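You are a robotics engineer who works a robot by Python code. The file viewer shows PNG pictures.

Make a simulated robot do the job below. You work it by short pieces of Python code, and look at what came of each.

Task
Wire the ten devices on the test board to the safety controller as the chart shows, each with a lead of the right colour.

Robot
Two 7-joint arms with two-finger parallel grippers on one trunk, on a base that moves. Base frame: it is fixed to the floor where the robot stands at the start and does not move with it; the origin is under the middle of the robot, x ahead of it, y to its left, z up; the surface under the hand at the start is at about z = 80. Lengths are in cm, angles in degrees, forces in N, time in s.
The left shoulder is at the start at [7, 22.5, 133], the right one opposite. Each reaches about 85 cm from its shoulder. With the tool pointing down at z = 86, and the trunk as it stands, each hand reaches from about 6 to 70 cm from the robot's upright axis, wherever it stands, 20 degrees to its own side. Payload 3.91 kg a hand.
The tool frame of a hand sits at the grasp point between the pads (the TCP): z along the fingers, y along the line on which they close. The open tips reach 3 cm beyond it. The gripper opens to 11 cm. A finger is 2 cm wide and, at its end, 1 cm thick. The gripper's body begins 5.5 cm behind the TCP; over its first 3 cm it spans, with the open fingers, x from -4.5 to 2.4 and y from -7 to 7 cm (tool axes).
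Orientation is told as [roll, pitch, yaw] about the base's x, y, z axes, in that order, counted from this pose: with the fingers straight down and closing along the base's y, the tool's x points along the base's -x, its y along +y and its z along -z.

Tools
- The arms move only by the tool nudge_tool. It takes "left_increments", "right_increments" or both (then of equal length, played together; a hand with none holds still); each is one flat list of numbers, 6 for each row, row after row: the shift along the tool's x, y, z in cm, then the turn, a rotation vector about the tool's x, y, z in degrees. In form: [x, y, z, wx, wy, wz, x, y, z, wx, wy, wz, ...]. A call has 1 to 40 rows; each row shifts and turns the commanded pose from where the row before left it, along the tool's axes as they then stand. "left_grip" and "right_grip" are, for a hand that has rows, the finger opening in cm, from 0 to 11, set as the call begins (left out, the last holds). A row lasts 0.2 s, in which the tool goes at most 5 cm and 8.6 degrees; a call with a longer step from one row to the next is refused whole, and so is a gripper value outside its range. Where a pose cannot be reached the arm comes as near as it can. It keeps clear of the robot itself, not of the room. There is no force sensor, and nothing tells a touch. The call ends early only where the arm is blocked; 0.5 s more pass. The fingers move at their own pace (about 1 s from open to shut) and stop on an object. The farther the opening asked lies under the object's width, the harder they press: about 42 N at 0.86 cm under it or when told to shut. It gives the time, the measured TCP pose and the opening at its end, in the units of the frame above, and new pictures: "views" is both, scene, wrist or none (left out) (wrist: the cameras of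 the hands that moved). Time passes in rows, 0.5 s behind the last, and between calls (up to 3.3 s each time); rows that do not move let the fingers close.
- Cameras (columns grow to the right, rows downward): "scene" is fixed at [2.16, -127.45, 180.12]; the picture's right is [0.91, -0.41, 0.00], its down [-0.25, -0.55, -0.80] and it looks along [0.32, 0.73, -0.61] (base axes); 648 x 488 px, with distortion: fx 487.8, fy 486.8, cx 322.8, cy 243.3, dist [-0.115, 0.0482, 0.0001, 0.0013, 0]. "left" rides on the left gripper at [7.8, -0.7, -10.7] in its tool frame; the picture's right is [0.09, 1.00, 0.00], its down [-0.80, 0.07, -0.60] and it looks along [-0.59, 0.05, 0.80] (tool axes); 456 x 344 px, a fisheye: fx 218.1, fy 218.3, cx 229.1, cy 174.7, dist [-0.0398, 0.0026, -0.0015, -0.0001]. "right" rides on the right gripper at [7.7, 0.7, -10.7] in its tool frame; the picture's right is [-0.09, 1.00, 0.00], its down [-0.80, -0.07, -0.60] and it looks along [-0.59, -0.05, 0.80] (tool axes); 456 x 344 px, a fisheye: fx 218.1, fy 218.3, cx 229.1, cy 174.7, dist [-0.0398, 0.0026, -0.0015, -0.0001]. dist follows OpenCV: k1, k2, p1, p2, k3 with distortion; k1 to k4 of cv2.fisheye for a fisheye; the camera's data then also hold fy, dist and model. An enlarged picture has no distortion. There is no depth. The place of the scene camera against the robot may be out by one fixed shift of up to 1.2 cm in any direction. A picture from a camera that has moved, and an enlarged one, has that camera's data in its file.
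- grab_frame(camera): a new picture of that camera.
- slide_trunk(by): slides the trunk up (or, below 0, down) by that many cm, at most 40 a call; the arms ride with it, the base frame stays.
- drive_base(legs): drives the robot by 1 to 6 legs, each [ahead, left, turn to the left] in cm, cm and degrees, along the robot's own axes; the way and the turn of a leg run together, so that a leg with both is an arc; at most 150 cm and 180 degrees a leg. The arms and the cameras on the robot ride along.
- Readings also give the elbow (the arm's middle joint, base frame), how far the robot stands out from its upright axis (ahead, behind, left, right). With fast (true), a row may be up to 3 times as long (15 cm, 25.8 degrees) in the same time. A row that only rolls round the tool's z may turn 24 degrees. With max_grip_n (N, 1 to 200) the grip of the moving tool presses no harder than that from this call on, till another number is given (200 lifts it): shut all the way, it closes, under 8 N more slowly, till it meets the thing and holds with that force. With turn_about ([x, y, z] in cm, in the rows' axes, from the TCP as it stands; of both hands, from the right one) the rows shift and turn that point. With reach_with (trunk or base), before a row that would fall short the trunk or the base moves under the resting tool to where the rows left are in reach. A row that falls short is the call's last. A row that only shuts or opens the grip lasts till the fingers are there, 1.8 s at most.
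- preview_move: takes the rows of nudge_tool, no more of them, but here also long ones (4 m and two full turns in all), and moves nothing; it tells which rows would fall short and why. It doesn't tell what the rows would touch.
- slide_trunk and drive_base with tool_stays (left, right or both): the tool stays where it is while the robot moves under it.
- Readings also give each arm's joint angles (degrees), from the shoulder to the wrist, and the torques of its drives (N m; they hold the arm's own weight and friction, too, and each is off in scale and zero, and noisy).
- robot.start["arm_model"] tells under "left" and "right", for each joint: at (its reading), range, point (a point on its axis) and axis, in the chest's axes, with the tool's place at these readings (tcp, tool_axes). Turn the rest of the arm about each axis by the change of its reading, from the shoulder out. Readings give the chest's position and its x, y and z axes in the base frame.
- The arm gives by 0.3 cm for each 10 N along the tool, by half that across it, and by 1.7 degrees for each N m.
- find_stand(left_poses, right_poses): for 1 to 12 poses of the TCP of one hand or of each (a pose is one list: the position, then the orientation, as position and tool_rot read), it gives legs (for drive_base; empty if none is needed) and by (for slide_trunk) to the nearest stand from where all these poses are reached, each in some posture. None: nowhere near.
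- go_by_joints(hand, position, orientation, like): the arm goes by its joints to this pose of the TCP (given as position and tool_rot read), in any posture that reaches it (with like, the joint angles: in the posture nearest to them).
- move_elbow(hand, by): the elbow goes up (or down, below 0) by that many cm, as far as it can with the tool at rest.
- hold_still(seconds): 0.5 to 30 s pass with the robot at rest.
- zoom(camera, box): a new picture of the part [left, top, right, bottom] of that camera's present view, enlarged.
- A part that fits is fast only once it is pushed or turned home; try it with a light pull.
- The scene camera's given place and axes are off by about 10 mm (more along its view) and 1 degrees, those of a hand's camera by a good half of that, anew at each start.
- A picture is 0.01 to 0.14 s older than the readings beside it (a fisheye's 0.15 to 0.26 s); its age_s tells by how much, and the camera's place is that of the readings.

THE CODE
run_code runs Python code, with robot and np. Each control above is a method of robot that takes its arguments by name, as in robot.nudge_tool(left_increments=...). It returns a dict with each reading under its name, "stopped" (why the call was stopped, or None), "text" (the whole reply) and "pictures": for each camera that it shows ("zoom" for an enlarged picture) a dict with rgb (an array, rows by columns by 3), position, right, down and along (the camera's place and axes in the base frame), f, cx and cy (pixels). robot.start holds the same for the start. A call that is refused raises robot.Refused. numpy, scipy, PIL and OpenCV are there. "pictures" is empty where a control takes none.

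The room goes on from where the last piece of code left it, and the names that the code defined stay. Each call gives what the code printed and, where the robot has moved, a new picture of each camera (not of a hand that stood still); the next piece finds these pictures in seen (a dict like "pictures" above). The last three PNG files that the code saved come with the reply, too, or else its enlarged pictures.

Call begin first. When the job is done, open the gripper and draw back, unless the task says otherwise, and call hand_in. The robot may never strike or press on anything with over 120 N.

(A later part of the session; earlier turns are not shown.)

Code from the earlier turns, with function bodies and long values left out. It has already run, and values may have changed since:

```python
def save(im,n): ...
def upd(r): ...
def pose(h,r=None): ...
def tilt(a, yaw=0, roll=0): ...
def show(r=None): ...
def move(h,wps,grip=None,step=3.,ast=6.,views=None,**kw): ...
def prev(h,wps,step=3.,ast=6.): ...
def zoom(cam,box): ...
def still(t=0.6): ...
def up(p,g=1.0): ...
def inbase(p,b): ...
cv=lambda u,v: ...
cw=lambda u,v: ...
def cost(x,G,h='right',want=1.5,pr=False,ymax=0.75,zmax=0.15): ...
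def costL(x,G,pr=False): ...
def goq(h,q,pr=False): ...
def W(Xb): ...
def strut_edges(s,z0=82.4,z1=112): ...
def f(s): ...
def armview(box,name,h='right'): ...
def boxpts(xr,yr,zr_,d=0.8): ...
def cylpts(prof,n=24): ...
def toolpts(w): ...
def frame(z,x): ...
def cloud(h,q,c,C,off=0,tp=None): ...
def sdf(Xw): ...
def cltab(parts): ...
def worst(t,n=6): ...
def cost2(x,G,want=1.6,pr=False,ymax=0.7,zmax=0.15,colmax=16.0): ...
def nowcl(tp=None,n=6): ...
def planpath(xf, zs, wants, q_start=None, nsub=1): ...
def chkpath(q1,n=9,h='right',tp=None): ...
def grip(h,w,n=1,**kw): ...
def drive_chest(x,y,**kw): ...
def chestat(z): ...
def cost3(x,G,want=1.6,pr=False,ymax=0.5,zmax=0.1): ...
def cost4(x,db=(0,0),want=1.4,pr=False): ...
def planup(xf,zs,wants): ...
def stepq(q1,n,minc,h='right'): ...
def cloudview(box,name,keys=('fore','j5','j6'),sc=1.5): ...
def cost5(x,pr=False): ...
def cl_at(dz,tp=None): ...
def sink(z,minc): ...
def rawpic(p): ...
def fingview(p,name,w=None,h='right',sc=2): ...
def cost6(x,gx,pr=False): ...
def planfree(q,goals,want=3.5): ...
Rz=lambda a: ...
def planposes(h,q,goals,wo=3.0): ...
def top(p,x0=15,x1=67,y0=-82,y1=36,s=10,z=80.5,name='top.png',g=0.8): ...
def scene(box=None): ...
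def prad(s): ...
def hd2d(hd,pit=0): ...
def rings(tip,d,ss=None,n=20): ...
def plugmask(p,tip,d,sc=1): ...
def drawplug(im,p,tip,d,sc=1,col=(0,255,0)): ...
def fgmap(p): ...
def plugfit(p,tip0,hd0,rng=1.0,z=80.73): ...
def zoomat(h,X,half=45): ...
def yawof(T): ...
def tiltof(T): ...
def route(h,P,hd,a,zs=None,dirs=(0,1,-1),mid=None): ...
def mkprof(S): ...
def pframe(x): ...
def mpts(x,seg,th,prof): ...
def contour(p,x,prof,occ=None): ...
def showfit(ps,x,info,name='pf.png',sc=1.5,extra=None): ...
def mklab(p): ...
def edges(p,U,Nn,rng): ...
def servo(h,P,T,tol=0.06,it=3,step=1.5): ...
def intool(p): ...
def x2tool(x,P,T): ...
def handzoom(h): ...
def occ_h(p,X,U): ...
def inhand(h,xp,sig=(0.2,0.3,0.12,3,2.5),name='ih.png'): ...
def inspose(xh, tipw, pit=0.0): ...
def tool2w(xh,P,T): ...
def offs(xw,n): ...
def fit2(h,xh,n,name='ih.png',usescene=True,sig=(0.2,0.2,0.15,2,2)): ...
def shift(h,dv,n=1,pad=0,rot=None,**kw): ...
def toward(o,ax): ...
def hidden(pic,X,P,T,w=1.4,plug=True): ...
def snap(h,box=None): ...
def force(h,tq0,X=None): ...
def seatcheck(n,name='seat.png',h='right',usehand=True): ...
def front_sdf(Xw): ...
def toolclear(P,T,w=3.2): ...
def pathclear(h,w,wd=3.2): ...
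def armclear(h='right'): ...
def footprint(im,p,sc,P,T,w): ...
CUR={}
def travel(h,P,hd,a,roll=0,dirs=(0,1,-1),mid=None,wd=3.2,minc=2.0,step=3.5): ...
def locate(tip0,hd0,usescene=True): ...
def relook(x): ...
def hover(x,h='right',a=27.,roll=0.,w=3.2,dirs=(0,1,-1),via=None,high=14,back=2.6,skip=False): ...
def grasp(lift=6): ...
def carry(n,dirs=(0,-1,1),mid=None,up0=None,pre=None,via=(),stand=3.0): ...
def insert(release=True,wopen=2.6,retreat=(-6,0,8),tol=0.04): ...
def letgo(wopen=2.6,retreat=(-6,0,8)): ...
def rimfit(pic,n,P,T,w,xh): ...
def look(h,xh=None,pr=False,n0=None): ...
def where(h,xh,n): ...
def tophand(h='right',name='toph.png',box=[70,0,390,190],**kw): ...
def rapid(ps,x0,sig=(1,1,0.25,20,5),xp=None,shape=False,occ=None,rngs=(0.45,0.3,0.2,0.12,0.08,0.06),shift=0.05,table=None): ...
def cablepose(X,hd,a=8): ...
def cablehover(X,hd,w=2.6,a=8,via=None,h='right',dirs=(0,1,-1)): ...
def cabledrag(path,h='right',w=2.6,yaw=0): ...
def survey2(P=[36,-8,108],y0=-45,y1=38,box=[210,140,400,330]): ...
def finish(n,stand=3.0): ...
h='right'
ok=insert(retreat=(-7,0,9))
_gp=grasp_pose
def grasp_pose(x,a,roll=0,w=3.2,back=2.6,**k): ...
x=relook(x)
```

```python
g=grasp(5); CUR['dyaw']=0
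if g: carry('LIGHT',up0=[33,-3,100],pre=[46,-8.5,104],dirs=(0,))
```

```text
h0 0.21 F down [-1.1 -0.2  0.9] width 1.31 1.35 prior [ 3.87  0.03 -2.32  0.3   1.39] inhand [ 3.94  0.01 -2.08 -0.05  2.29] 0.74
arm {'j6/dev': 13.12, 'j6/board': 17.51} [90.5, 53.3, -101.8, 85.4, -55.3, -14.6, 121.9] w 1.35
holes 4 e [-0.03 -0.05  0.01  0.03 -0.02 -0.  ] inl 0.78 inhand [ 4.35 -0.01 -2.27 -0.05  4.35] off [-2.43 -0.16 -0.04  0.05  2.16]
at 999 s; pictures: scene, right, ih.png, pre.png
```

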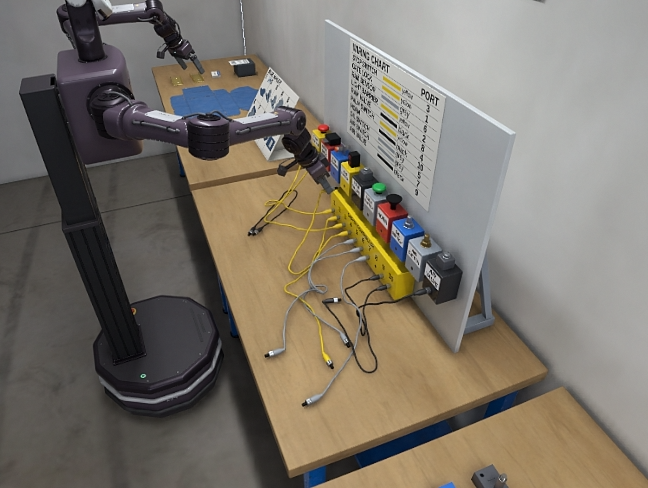

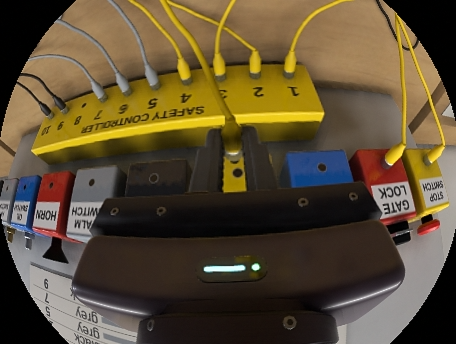

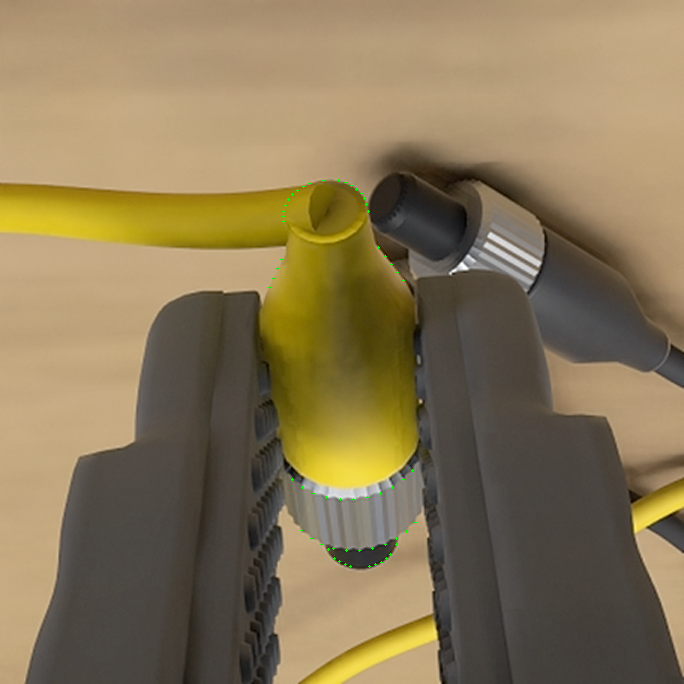

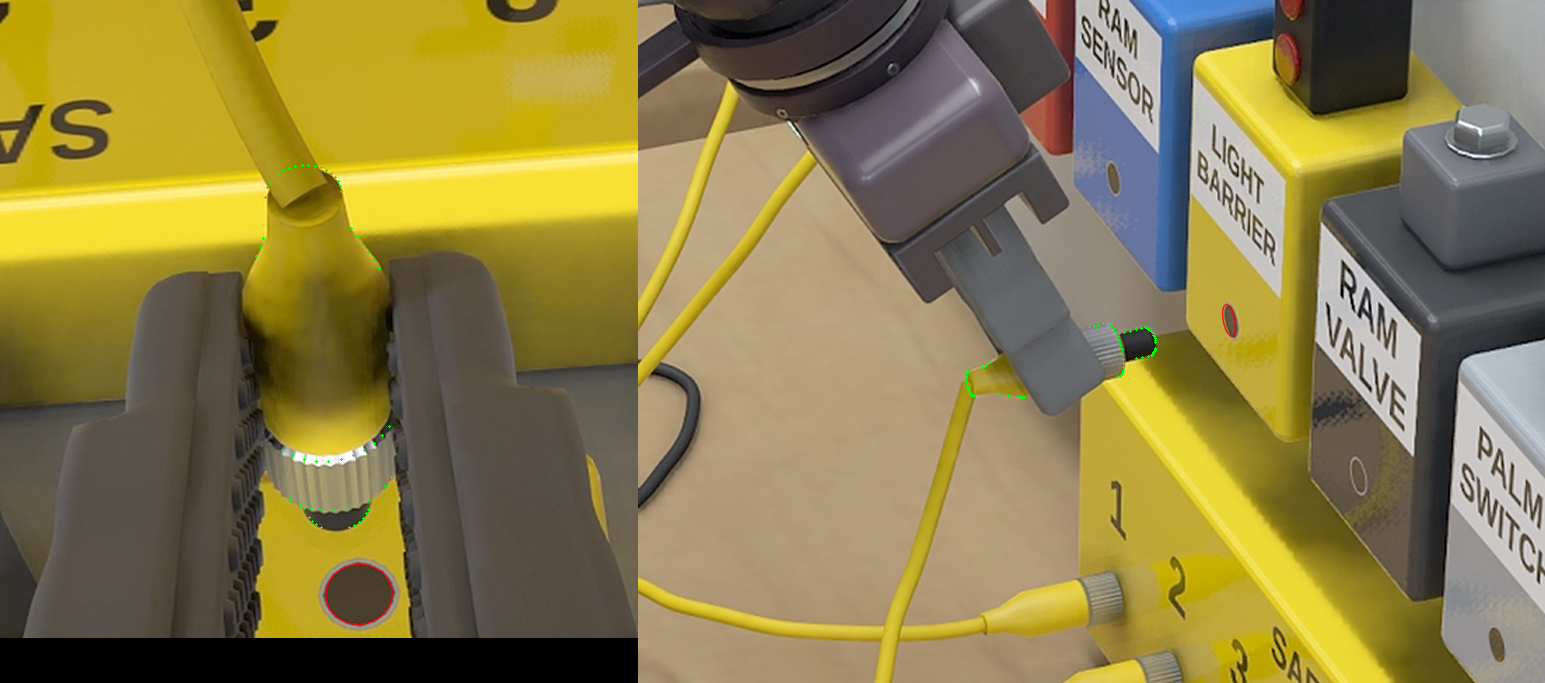

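```python
CUR['xh'],xw=fit2(h,CUR['xh'],'LIGHT',name='pre.png')
ok=insert(retreat=(-8,0,5)); print(ok)
if ok: survey2([34,-2,108],-45,38,[210,140,400,330])
```

```text
holes 4 e [-0.03 -0.05  0.01  0.03 -0.02  0.  ] inl 0.78 inhand [ 4.35 -0.02 -2.26 -0.1   4.34] off [-2.43 -0.17 -0.03  0.    2.14]
align [-0.79 -0.05  0.05  0.01 -0.04] 4R [0.01 0.1  0.03]
align [-0.73 -0.06 -0.06  0.   -0.04] 4R [ 0.01 -0.09 -0.16]
align [-0.72  0.05 -0.02 -0.    0.01] 4R [-0.02 -0.07  0.03]
align [-0.72  0.05 -0.02 -0.    0.01] 4R [-0.02 -0.07  0.03]
align [-0.67 -0.05  0.02 -0.01 -0.02] 4R [ 0.07  0.01 -0.13]
align [-0.67 -0.05  0.01 -0.   -0.03] 4R [ 0.06  0.01 -0.13]
enter [ 0.26  0.   -0.04  0.06 -0.22] 3 [ 3.2 -0.2  0.4]
push [ 0.74  0.01 -0.07  0.14 -0.6 ] 2 [13.3 -0.4 -2.7]
push [ 1.18  0.01 -0.07  0.07 -0.65] 2 [13.5 -0.7 -2.3]
push [ 1.17  0.01 -0.07  0.03 -0.92] 2 [23.5  1.  -5.9]
relax [ 1.17  0.01 -0.06 -0.07 -0.36] 2 [ 5.9  0.8 -0.9]
LIGHT seat [ 1.06 -0.05 -0.01 -0.1  -0.82] 0.71
True
at 1021 s; pictures: scene, right, seat.png, weave.png, toph.png
```

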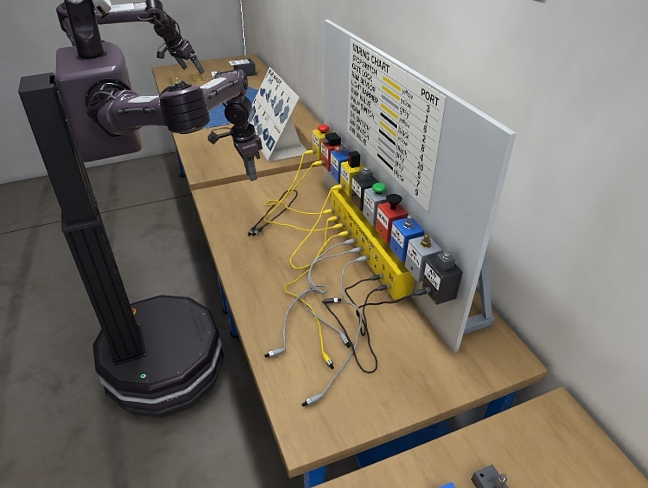

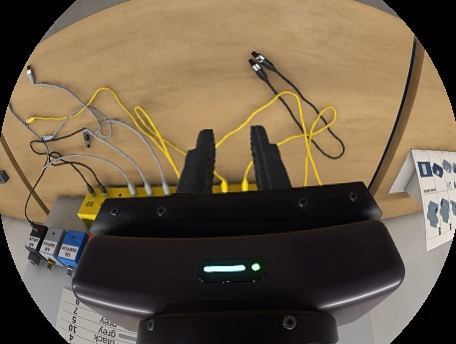

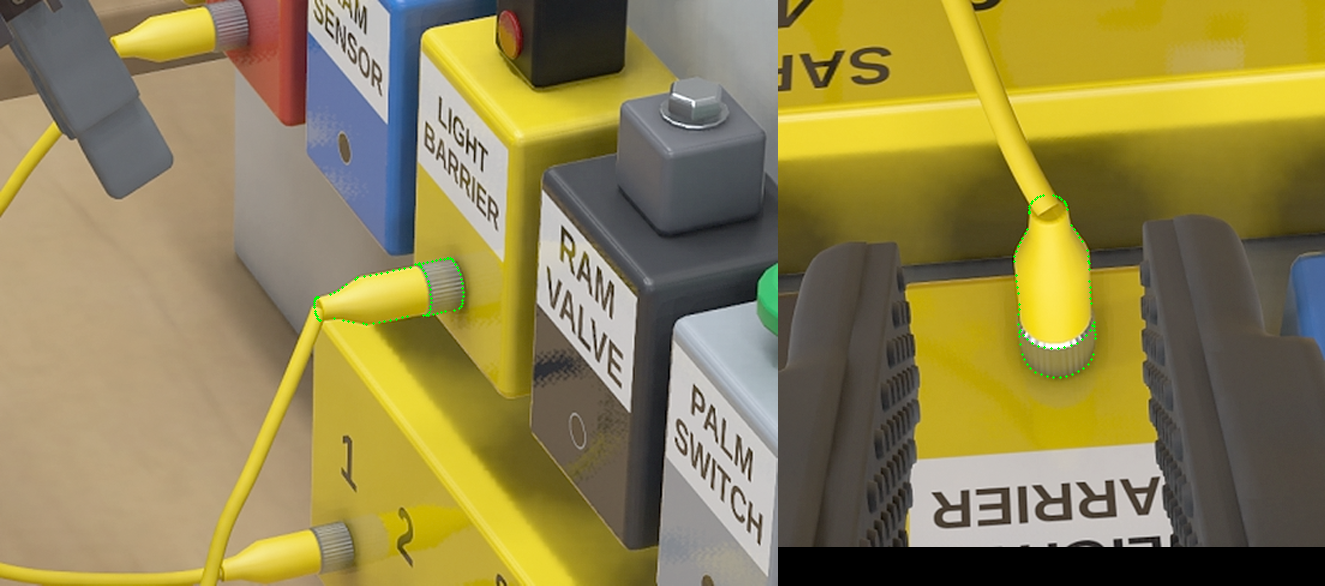

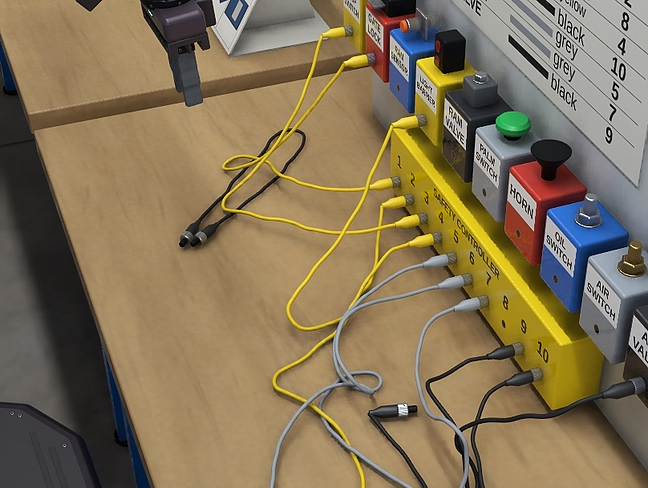

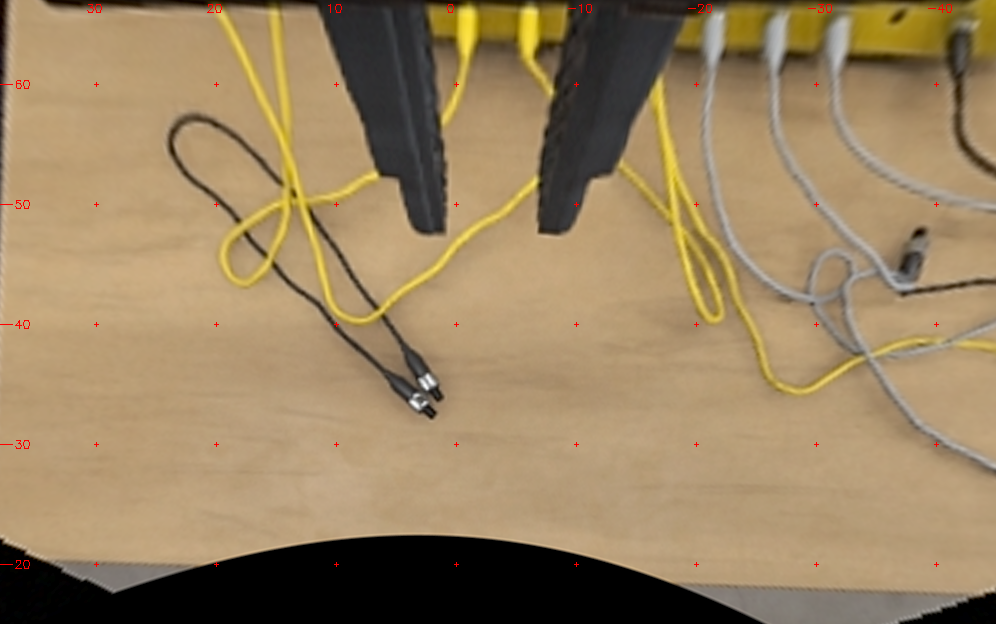

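```python
move(h,[(np.array([41,5,96.]),tilt(5,0))]); still(0.8)
p=zoomat('right',[36,4,80.5],70); top(p,26,46,-6,18,36,name='toph.png'); save(up(zoomat('scene',[38,6,81],40)),'z1.png')
```

```text
at 1024 s; pictures: scene, right, toph.png, z1.png
```

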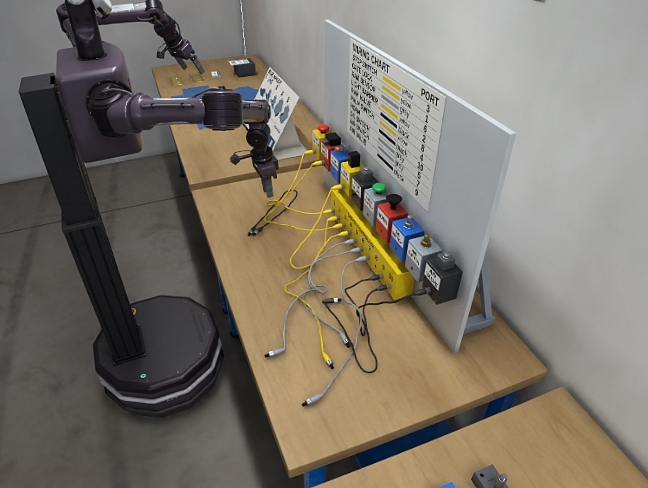

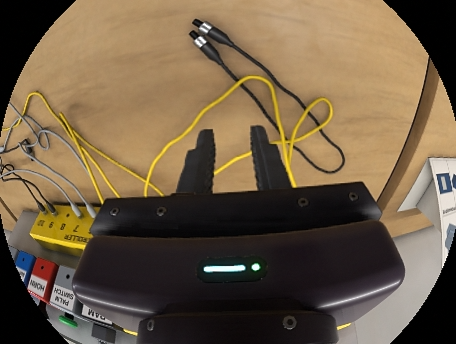

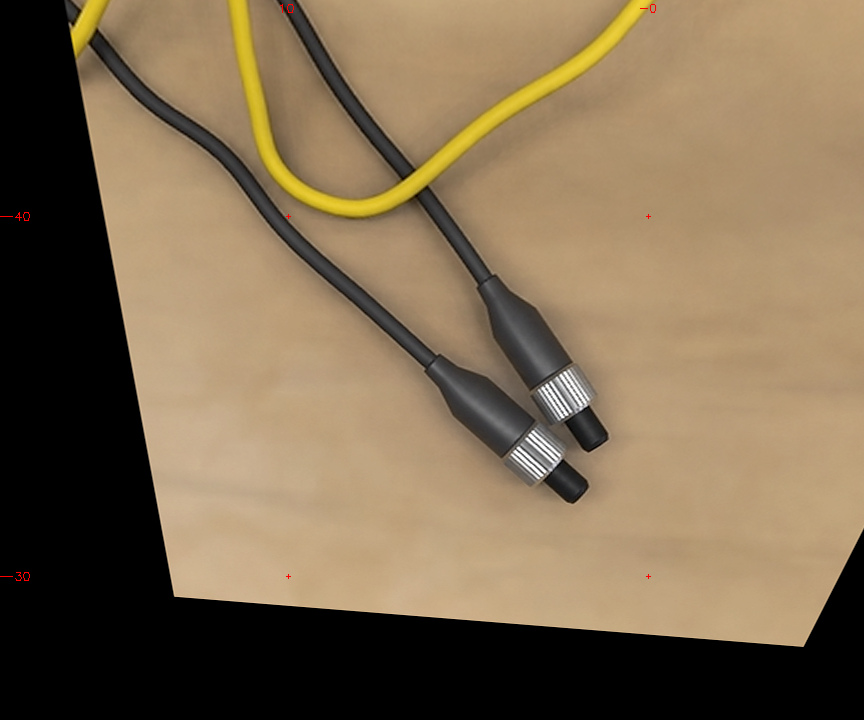

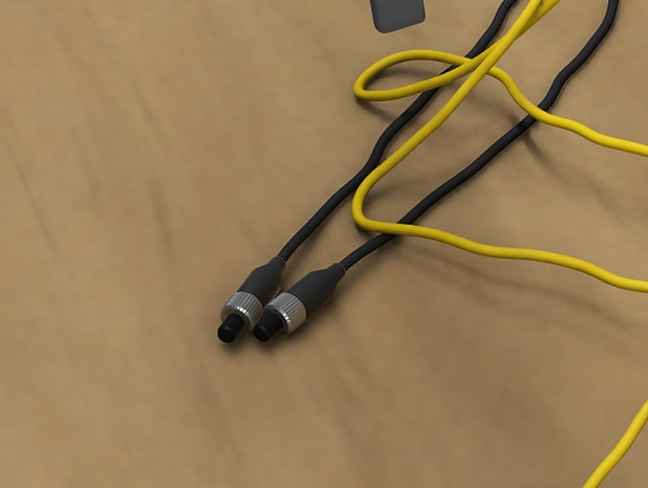

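```python
p=cablehover([36.7,6.85],48,w=1.7,via=[35,5,94])
```

```text
{'body/table': 8.96, 'body/plugs': 17.33}
at 1027 s; pictures: scene, right, hover.png
```

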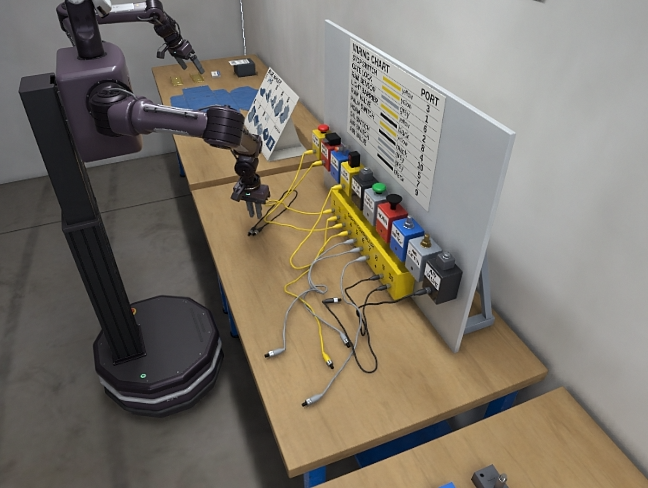

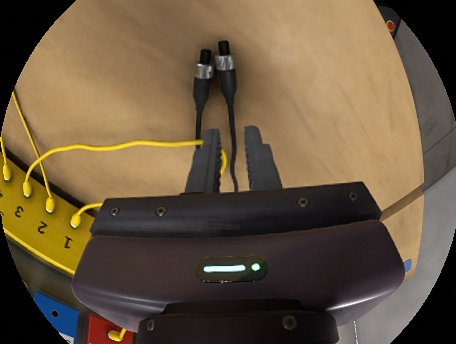

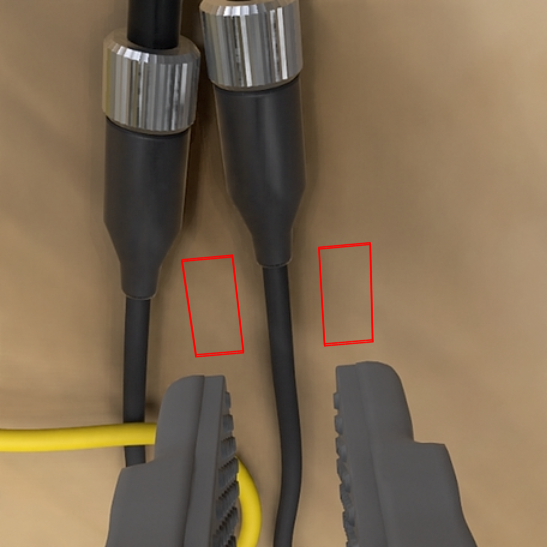

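```python
d=hd2d(138); cabledrag([[0,0,0.4],list(5*d+[0,0,0.4]),list(5*d+[0,0,0.05])],w=1.8,yaw=-8)
p=zoomat('right',[33,6,80.5],80); top(p,22,46,-6,20,30,name='toph.png'); save(up(zoomat('scene',[36,7,81],40)),'z1.png')
```

```text
at [-0.05 -0.06  0.12] [ 0.   0.4 -0.8]
w 0.38
w 0.41 F [-1.5  0.8  0.1]
at 1035 s; pictures: scene, right, toph.png, z1.png
```

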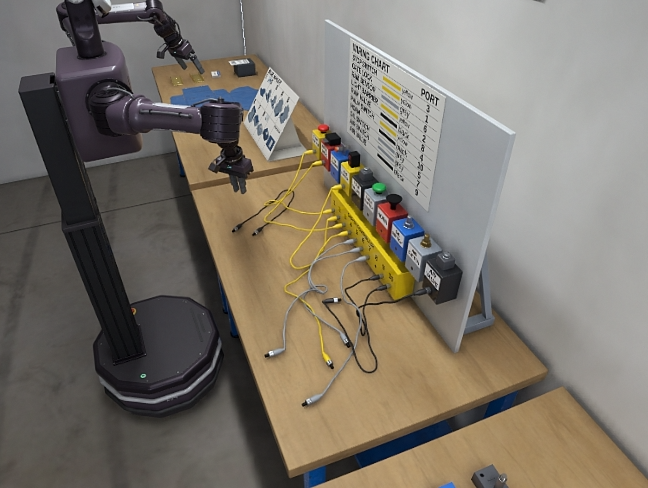

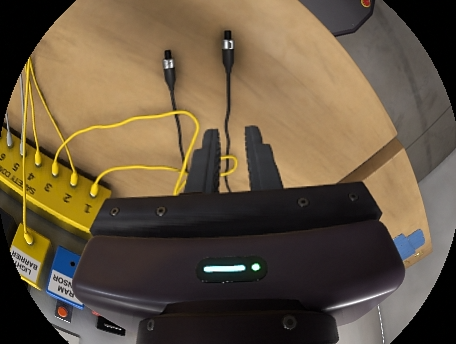

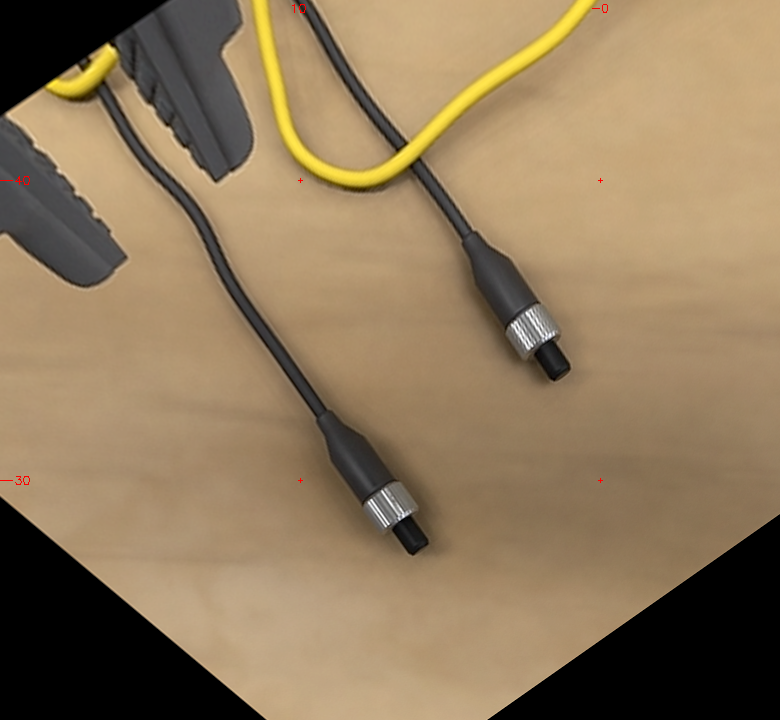

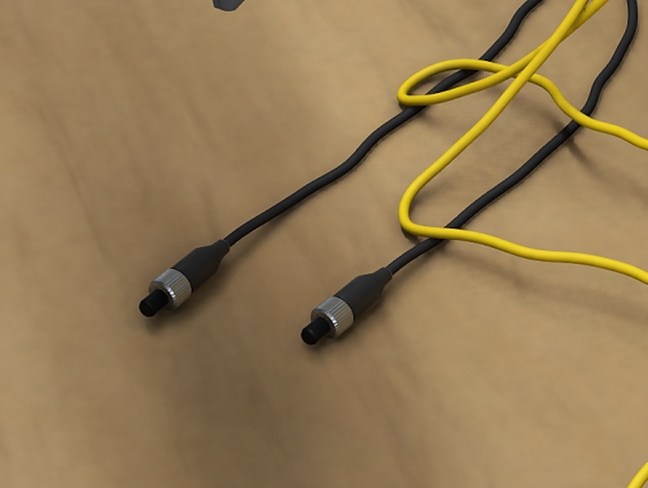

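```python
x=locate([33.4,1.25],-123); x=hover(x,a=28,roll=0,w=3.0,via=[31,-2,96],dirs=(1,0))
```

```text
scene fit [  33.5     1.24   80.68 -145.51   -0.17] 0.6 0.95
grasp clearance {'body/table': 7.03, 'j6/plugs': 9.46, 'body/plugs': 11.02}
arm {'j6/plugs': 11.36, 'j5/dev': 14.9} [91.1, 9.6, -136.7, 71.1, -71.5, 27.9, -66.1]
hover fit [  33.65    1.26   80.68 -145.87    0.01] 0.84
at 1042 s; pictures: scene, right, hover.png
```

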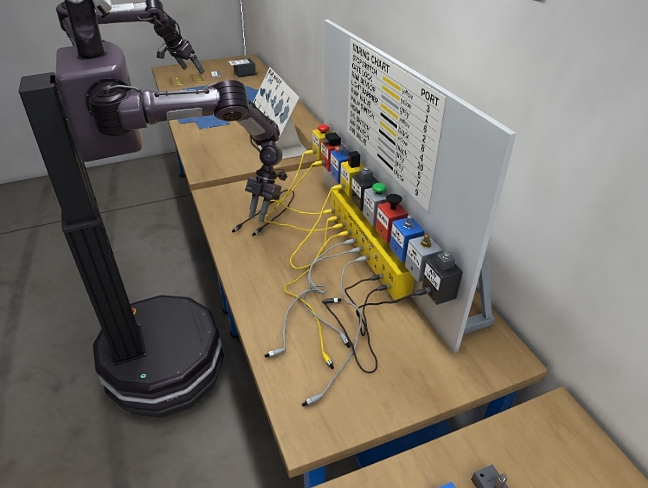

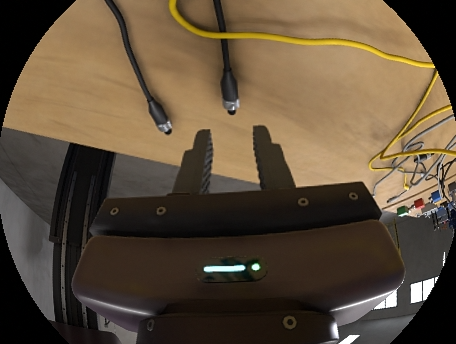

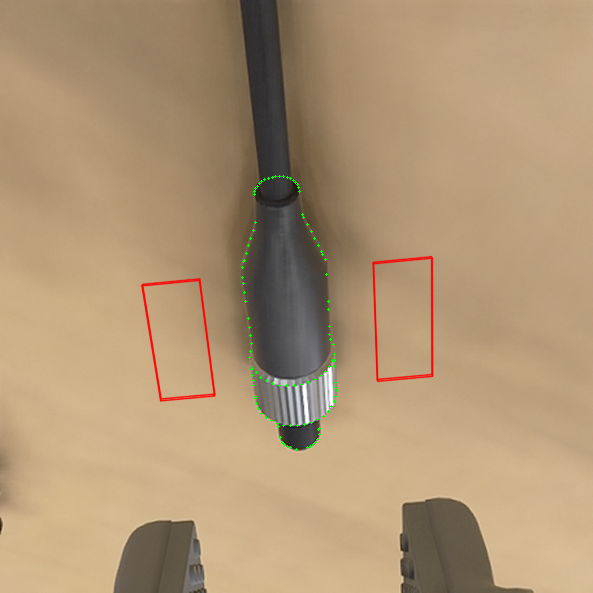

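```python
if grasp(2.5):
    P,T=pose(h); move(h,[(P+[-5,-6,0],T),(P+[-7,-22,1],Rz(25)@T)],step=1.5); still(0.8); show(); save(up(scene([210,140,400,330])),'weave.png')
```

```text
h0 0.19 F down [-0.  -0.2 -0.2] width 1.36 1.35 prior [ 4.09  0.03 -2.32  0.3   2.08] inhand [ 4.03 -0.01 -2.31 -0.17  1.7 ] 0.88
left [32.65, 76.64, 117.06] [-2.6, -26.8, 26.9] w 10.99 q [39.8, 115.2, -38.1, 112.0, -62.6, 5.8, 127.5] el [-7.61, 72.35, 141.35]
right [29.82, -18.5, 86.63] [0.1, -28.0, -121.0] w 1.35 q [90.7, 47.4, -135.3, 91.7, -72.4, -7.6, -102.5] el [20.99, -21.65, 130.63]
t 1052.7 base [-7.96, 22.11, 0.9] chest [-7.36, 21.9, 131.32] stopped None
at 1053 s; pictures: scene, right, ih.png, weave.png
```

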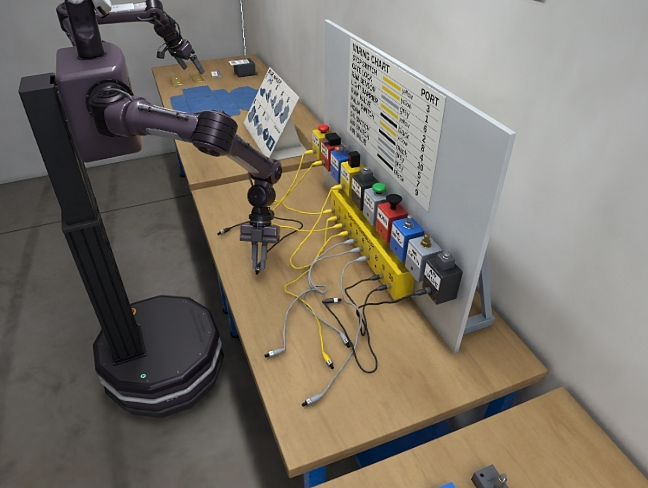

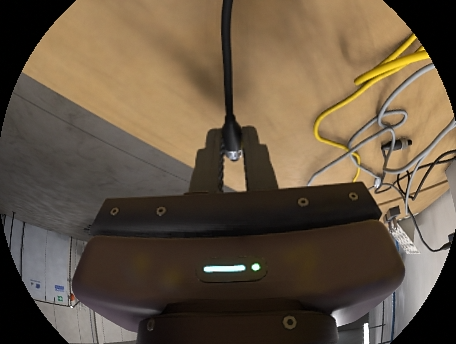

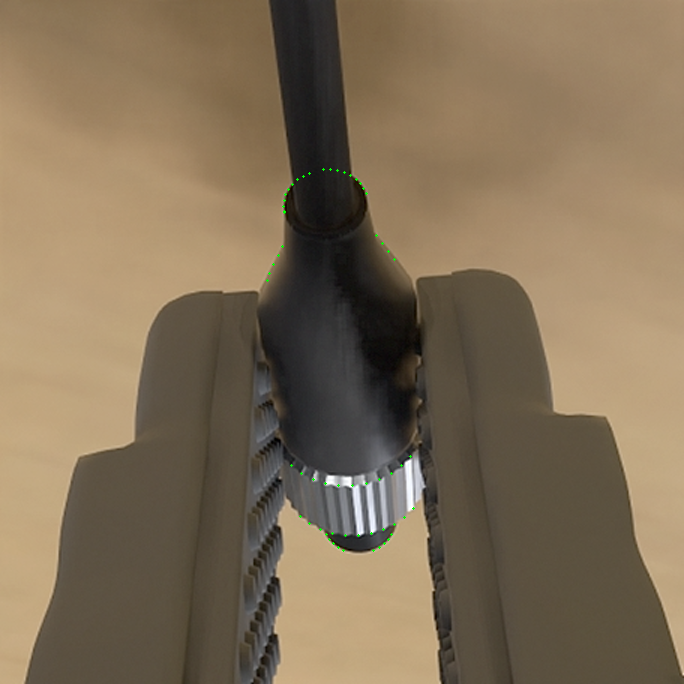

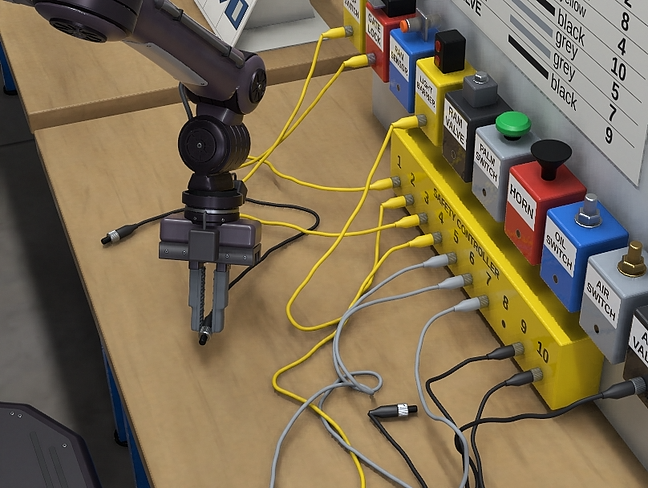

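```python
P,T=pose(h); move(h,[(np.array([32,-28,90.]),T),(np.array([34,-36,93.]),T)],step=1.5); drive_chest(-7,0,tool_stays='right'); still(0.8); show(); save(up(scene([210,160,400,350])),'weave.png')
```

```text
left [33.09, 55.15, 117.01] [-2.6, -26.8, 26.9] w 10.99 q [39.9, 115.2, -38.7, 112.1, -62.1, 5.5, 127.5] el [-7.2, 50.67, 141.66]
right [34.04, -35.52, 92.9] [0.1, -28.1, -120.9] w 1.35 q [93.0, 44.0, -124.8, 91.6, -84.6, -4.2, -100.3] el [22.62, -41.66, 131.57]
t 1062.2 base [-7.18, 0.42, 0.5] chest [-7.09, 0.39, 131.8] stopped None
at 1062 s; pictures: scene, right, left, weave.png
```

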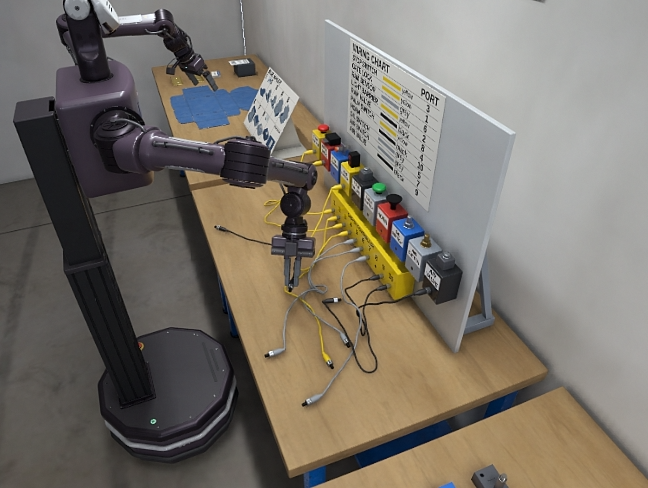

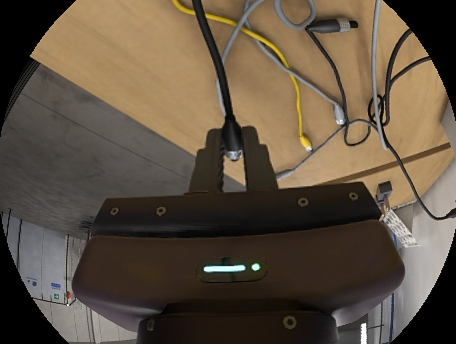

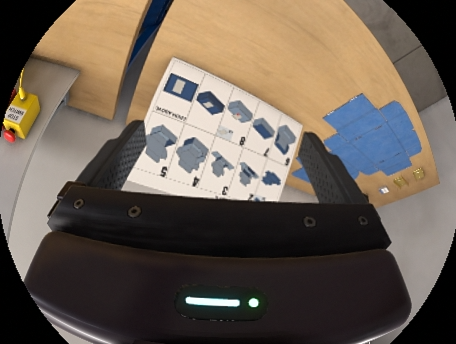

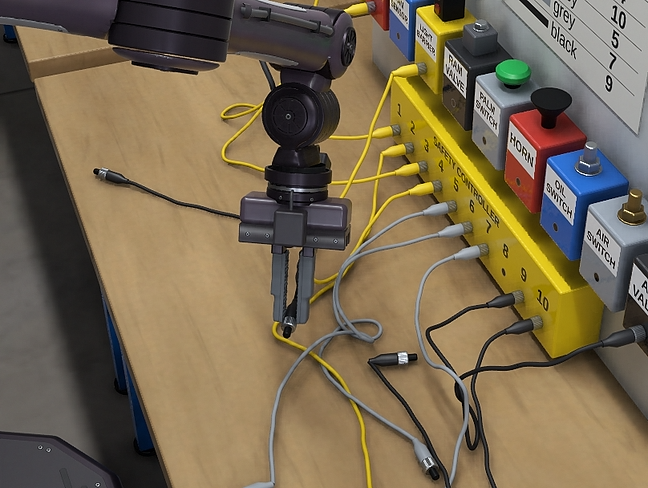

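```python
P,T=pose(h); y0=yawof(T)
ww=[(np.array([33,-30,103.]),tilt(18,y0)),(np.array([32,-24,112.]),tilt(6,y0))]+[(np.array([32,-24,112.]),tilt(4,y0-40*i)) for i in range(1,6)]+[(np.array([35,-28,110.]),tilt(20,-2))]
t=prev(h,ww,4,8.5); print(t,pathclear(h,ww,1.4))
if 'every' in t:
    move(h,ww,step=2.5,ast=7); still(0.8); show(); save(up(scene([210,160,400,350])),'weave.png')
```

```text
every row is in reach {'body/dev': 18.26}
left [33.08, 55.11, 117.02] [-2.6, -26.8, 26.9] w 10.99 q [39.6, 115.1, -38.5, 112.0, -62.2, 5.4, 127.5] el [-6.99, 50.67, 141.28]
right [35.02, -28.14, 109.99] [0.0, -20.3, -2.3] w 1.37 q [130.2, 74.0, -126.3, 132.0, -74.3, -7.8, 147.9] el [8.35, -50.33, 137.18]
t 1073.5 base [-7.18, 0.42, 0.5] chest [-7.09, 0.42, 131.73] stopped None
at 1074 s; pictures: scene, right, weave.png
```

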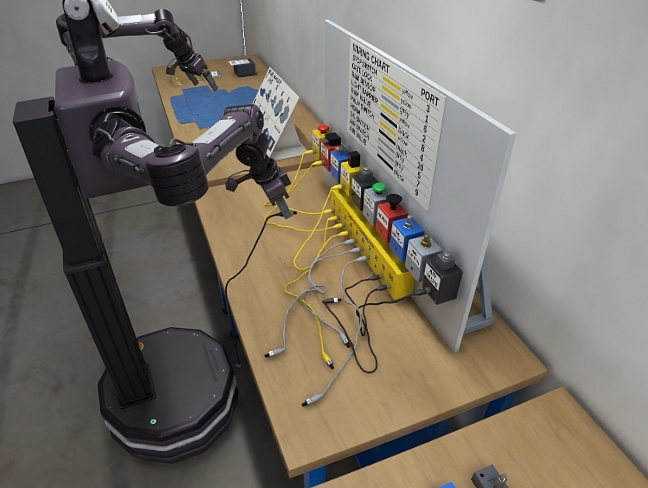

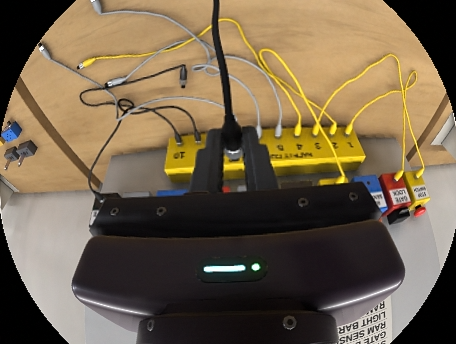

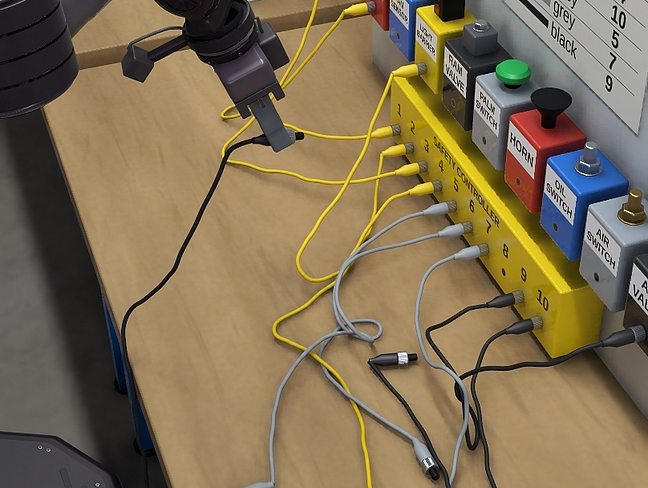

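```python
save(up(scene([170,240,330,400])),'z1.png')
P,T=pose(h)
ww=[(np.array([36,-22,130.]),tilt(28,-2)),(np.array([36,-16,150.]),tilt(40,-2)),(np.array([33,-8,153.]),tilt(45,-2))]
print(prev(h,ww,4,8.5))
```

```text
right hand would fall short: row 11, 12, 15 (row 11: joint 1, 5 at its end (1 is at the shoulder); short by 3.2 cm and 2.0 degrees; no clear posture reaches the last pose from here; it does with the base 7.1 cm ahead and 7.1 to the left; it does with the tool turned by [11.0, 0.0, 11.0] degrees about the base axes; with reach_with the robot looks for a place from which the rows are in reach)
at 1078 s; pictures: scene, z1.png
```

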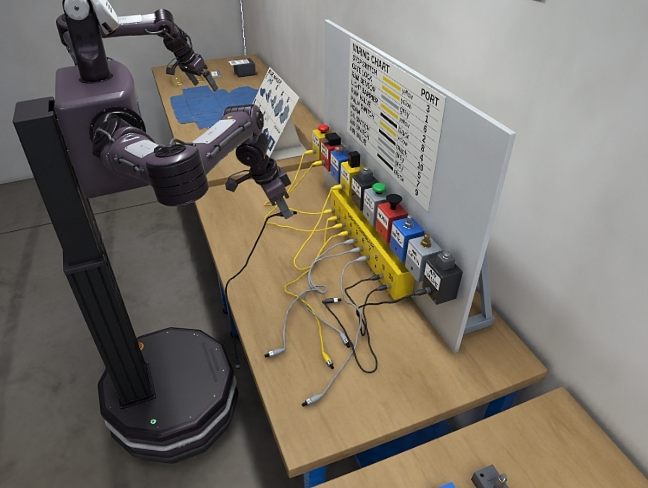

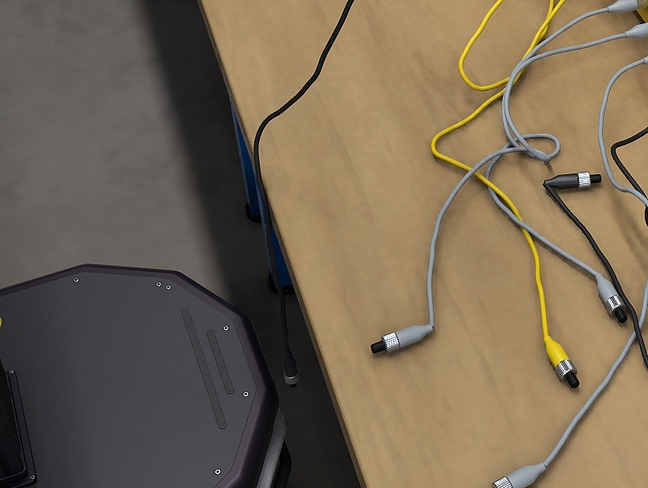

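```python
r=upd(robot.slide_trunk(by=20)); print(r['stopped']); show()
ww=[(np.array([36,-22,140.]),tilt(28,-2)),(np.array([36,-18,152.]),tilt(35,-2))]
print(prev(h,ww,4,8.5))
```

```text
None
left [33.15, 54.95, 129.77] [-2.6, -26.7, 26.9] w 10.99 q [39.9, 114.9, -38.7, 112.1, -62.2, 5.3, 127.5] el [-7.08, 50.38, 154.41]
right [35.18, -28.12, 122.67] [0.0, -20.3, -2.3] w 1.37 q [129.4, 74.0, -125.6, 132.0, -74.4, -8.1, 147.9] el [8.24, -50.68, 149.9]
t 1079.7 base [-7.18, 0.42, 0.5] chest [-7.0, 0.45, 144.55] stopped None
every row is in reach
at 1080 s; pictures: scene, right, left
```

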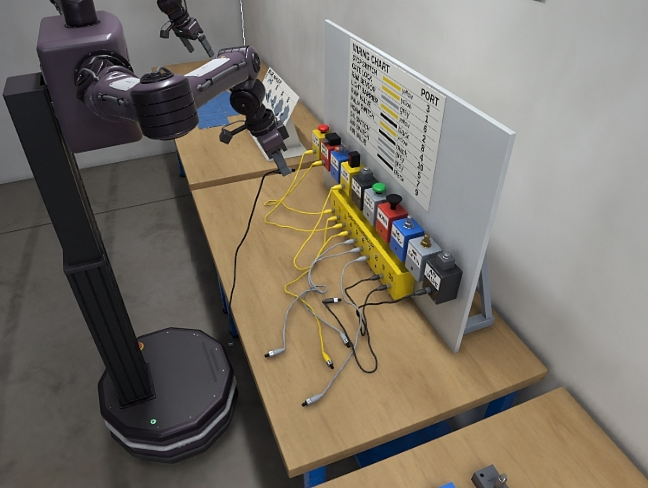

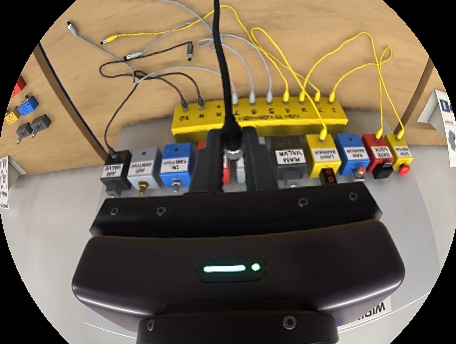

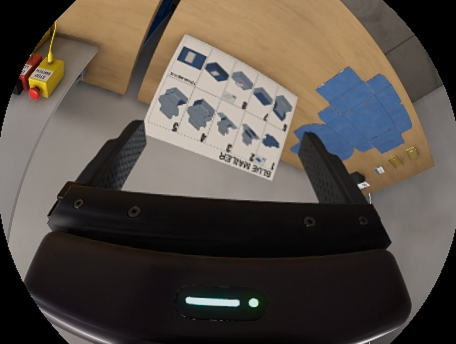

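```python
move(h,ww,step=1.0); still(2.0); show(); save(up(scene([190,170,350,330])),'z1.png')
```

```text
left [33.04, 54.99, 129.77] [-2.6, -26.8, 26.9] w 10.99 q [39.9, 114.9, -38.5, 112.0, -62.4, 5.3, 127.5] el [-7.22, 50.61, 154.44]
right [35.75, -18.18, 152.01] [0.1, -34.9, -1.8] w 1.37 q [165.0, 45.7, -113.0, 119.5, -84.1, 26.4, 161.3] el [6.54, -42.44, 165.8]
t 1091.8 base [-7.18, 0.42, 0.5] chest [-7.21, 0.46, 144.57] stopped None
at 1092 s; pictures: scene, right, z1.png
```

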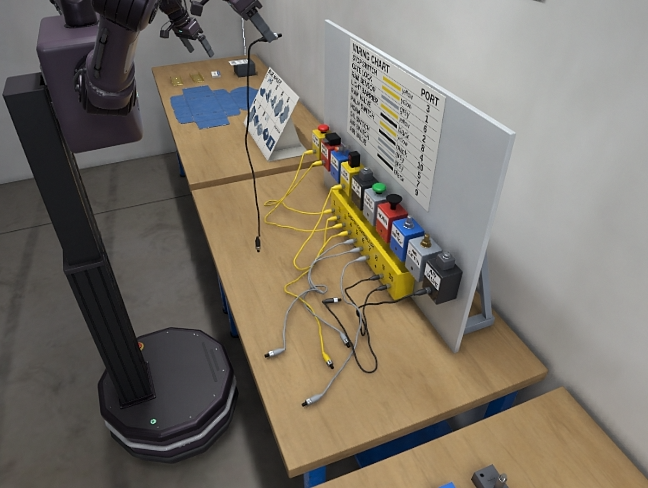

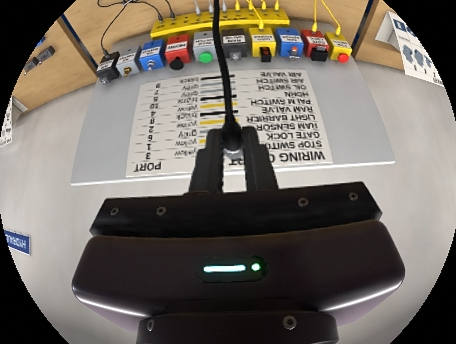

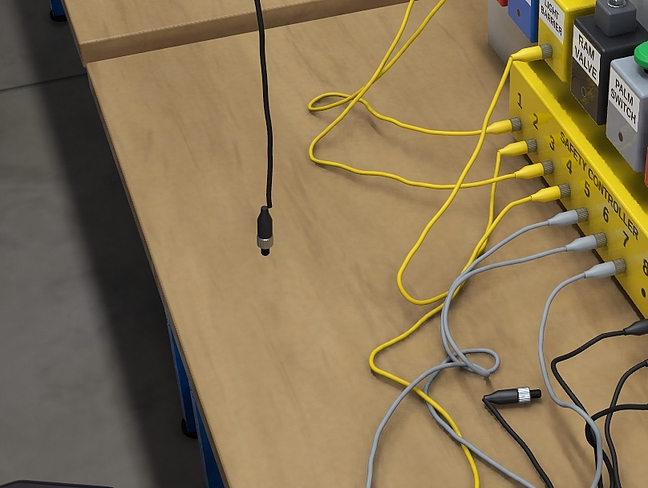

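```python
drive_chest(-7.3,16); still(1.0)
ww=[(np.array([37,13,151.]),tilt(35,25))]
t=prev(h,ww,4,8.5); print(t)
if 'every' in t: move(h,ww,step=1.2); still(2.0)
show(); save(up(scene([190,130,350,290])),'z1.png')
```

```text
every row is in reach
left [33.23, 70.62, 129.56] [-2.5, -27.0, 26.6] w 10.99 q [40.0, 115.0, -38.8, 112.2, -62.2, 5.2, 127.5] el [-7.14, 66.31, 154.15]
right [36.9, 12.79, 151.1] [0.0, -34.8, 25.1] w 1.37 q [152.7, 32.3, -103.1, 113.4, -67.8, 26.2, 155.6] el [12.28, -20.83, 167.75]
t 1104.2 base [-7.06, 15.82, 0.3] chest [-7.13, 16.19, 144.58] stopped None
at 1104 s; pictures: scene, right, left, z1.png
```

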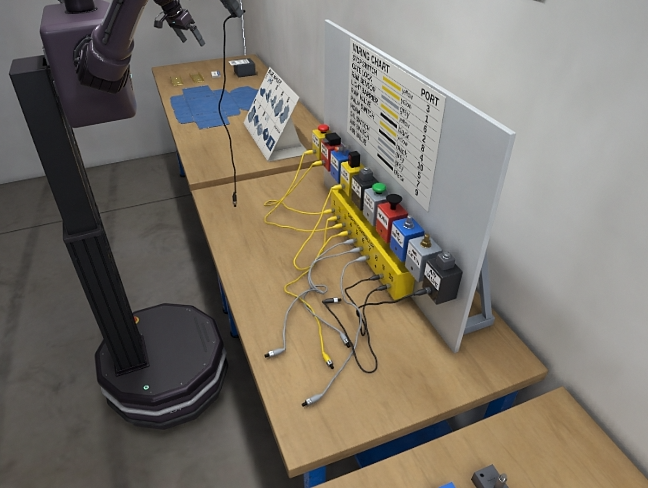

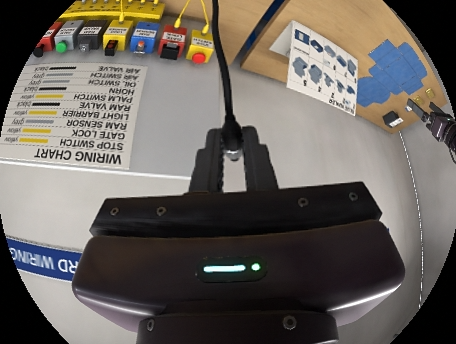

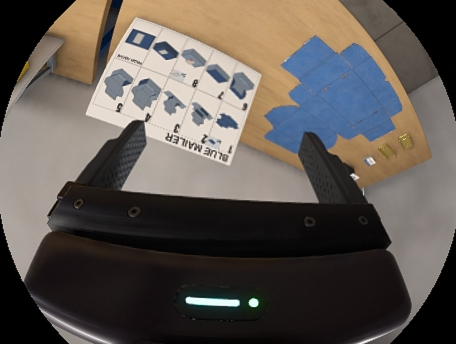

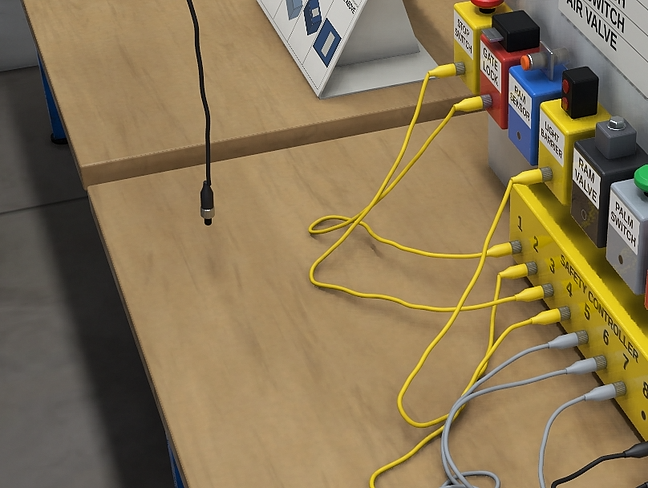

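```python
ww=[(np.array([39,12,144.]),tilt(33,20)),(np.array([42,2,140.]),tilt(30,10)),(np.array([46,-14,130.]),tilt(28,0)),(np.array([47,-27,117.]),tilt(26,-2))]
t=prev(h,ww,4,8.5); print(t,pathclear(h,ww,1.4))
if 'every' in t: move(h,ww,step=1.5); still(1.0)
show(); save(up(scene([190,130,390,330])),'z1.png')
```

```text
every row is in reach {'fing/dev': 12.88}
left [33.16, 70.59, 129.87] [-2.5, -27.0, 26.6] w 10.99 q [40.0, 115.1, -38.8, 112.1, -62.3, 5.4, 127.4] el [-7.08, 66.16, 154.36]
right [47.36, -26.64, 117.02] [-0.1, -26.5, -2.1] w 1.37 q [112.0, 76.1, -122.9, 98.3, -53.3, -7.3, 112.8] el [8.64, -34.78, 146.59]
t 1118.0 base [-7.06, 15.82, 0.3] chest [-7.03, 16.06, 144.37] stopped None
at 1118 s; pictures: scene, right, z1.png
```

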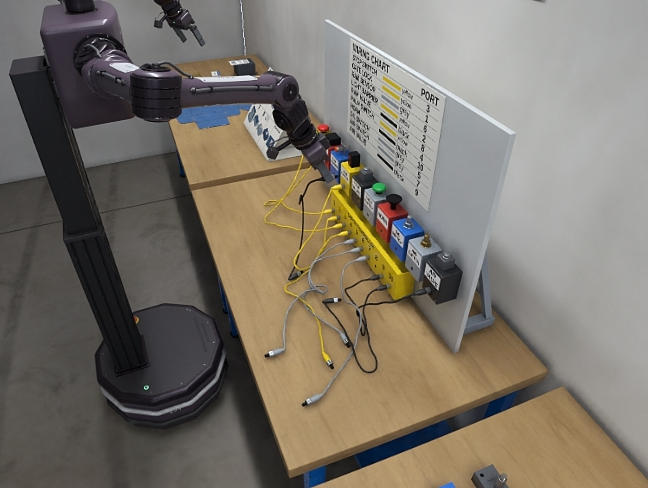

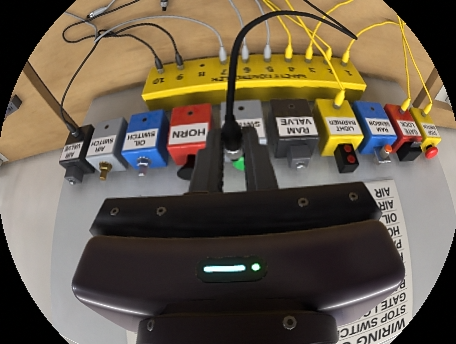

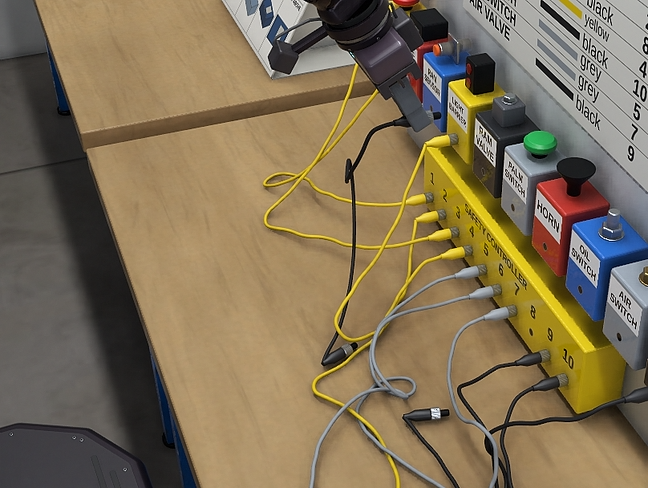

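```python
save(up(scene([275,165,345,235])),'z1.png'); save(up(scene([270,245,340,305])),'z2.png'); save(up(zoom('right',[160,0,380,160])),'z3.png')
```

```text
at 1118 s; pictures: z1.png, z2.png, z3.png
```

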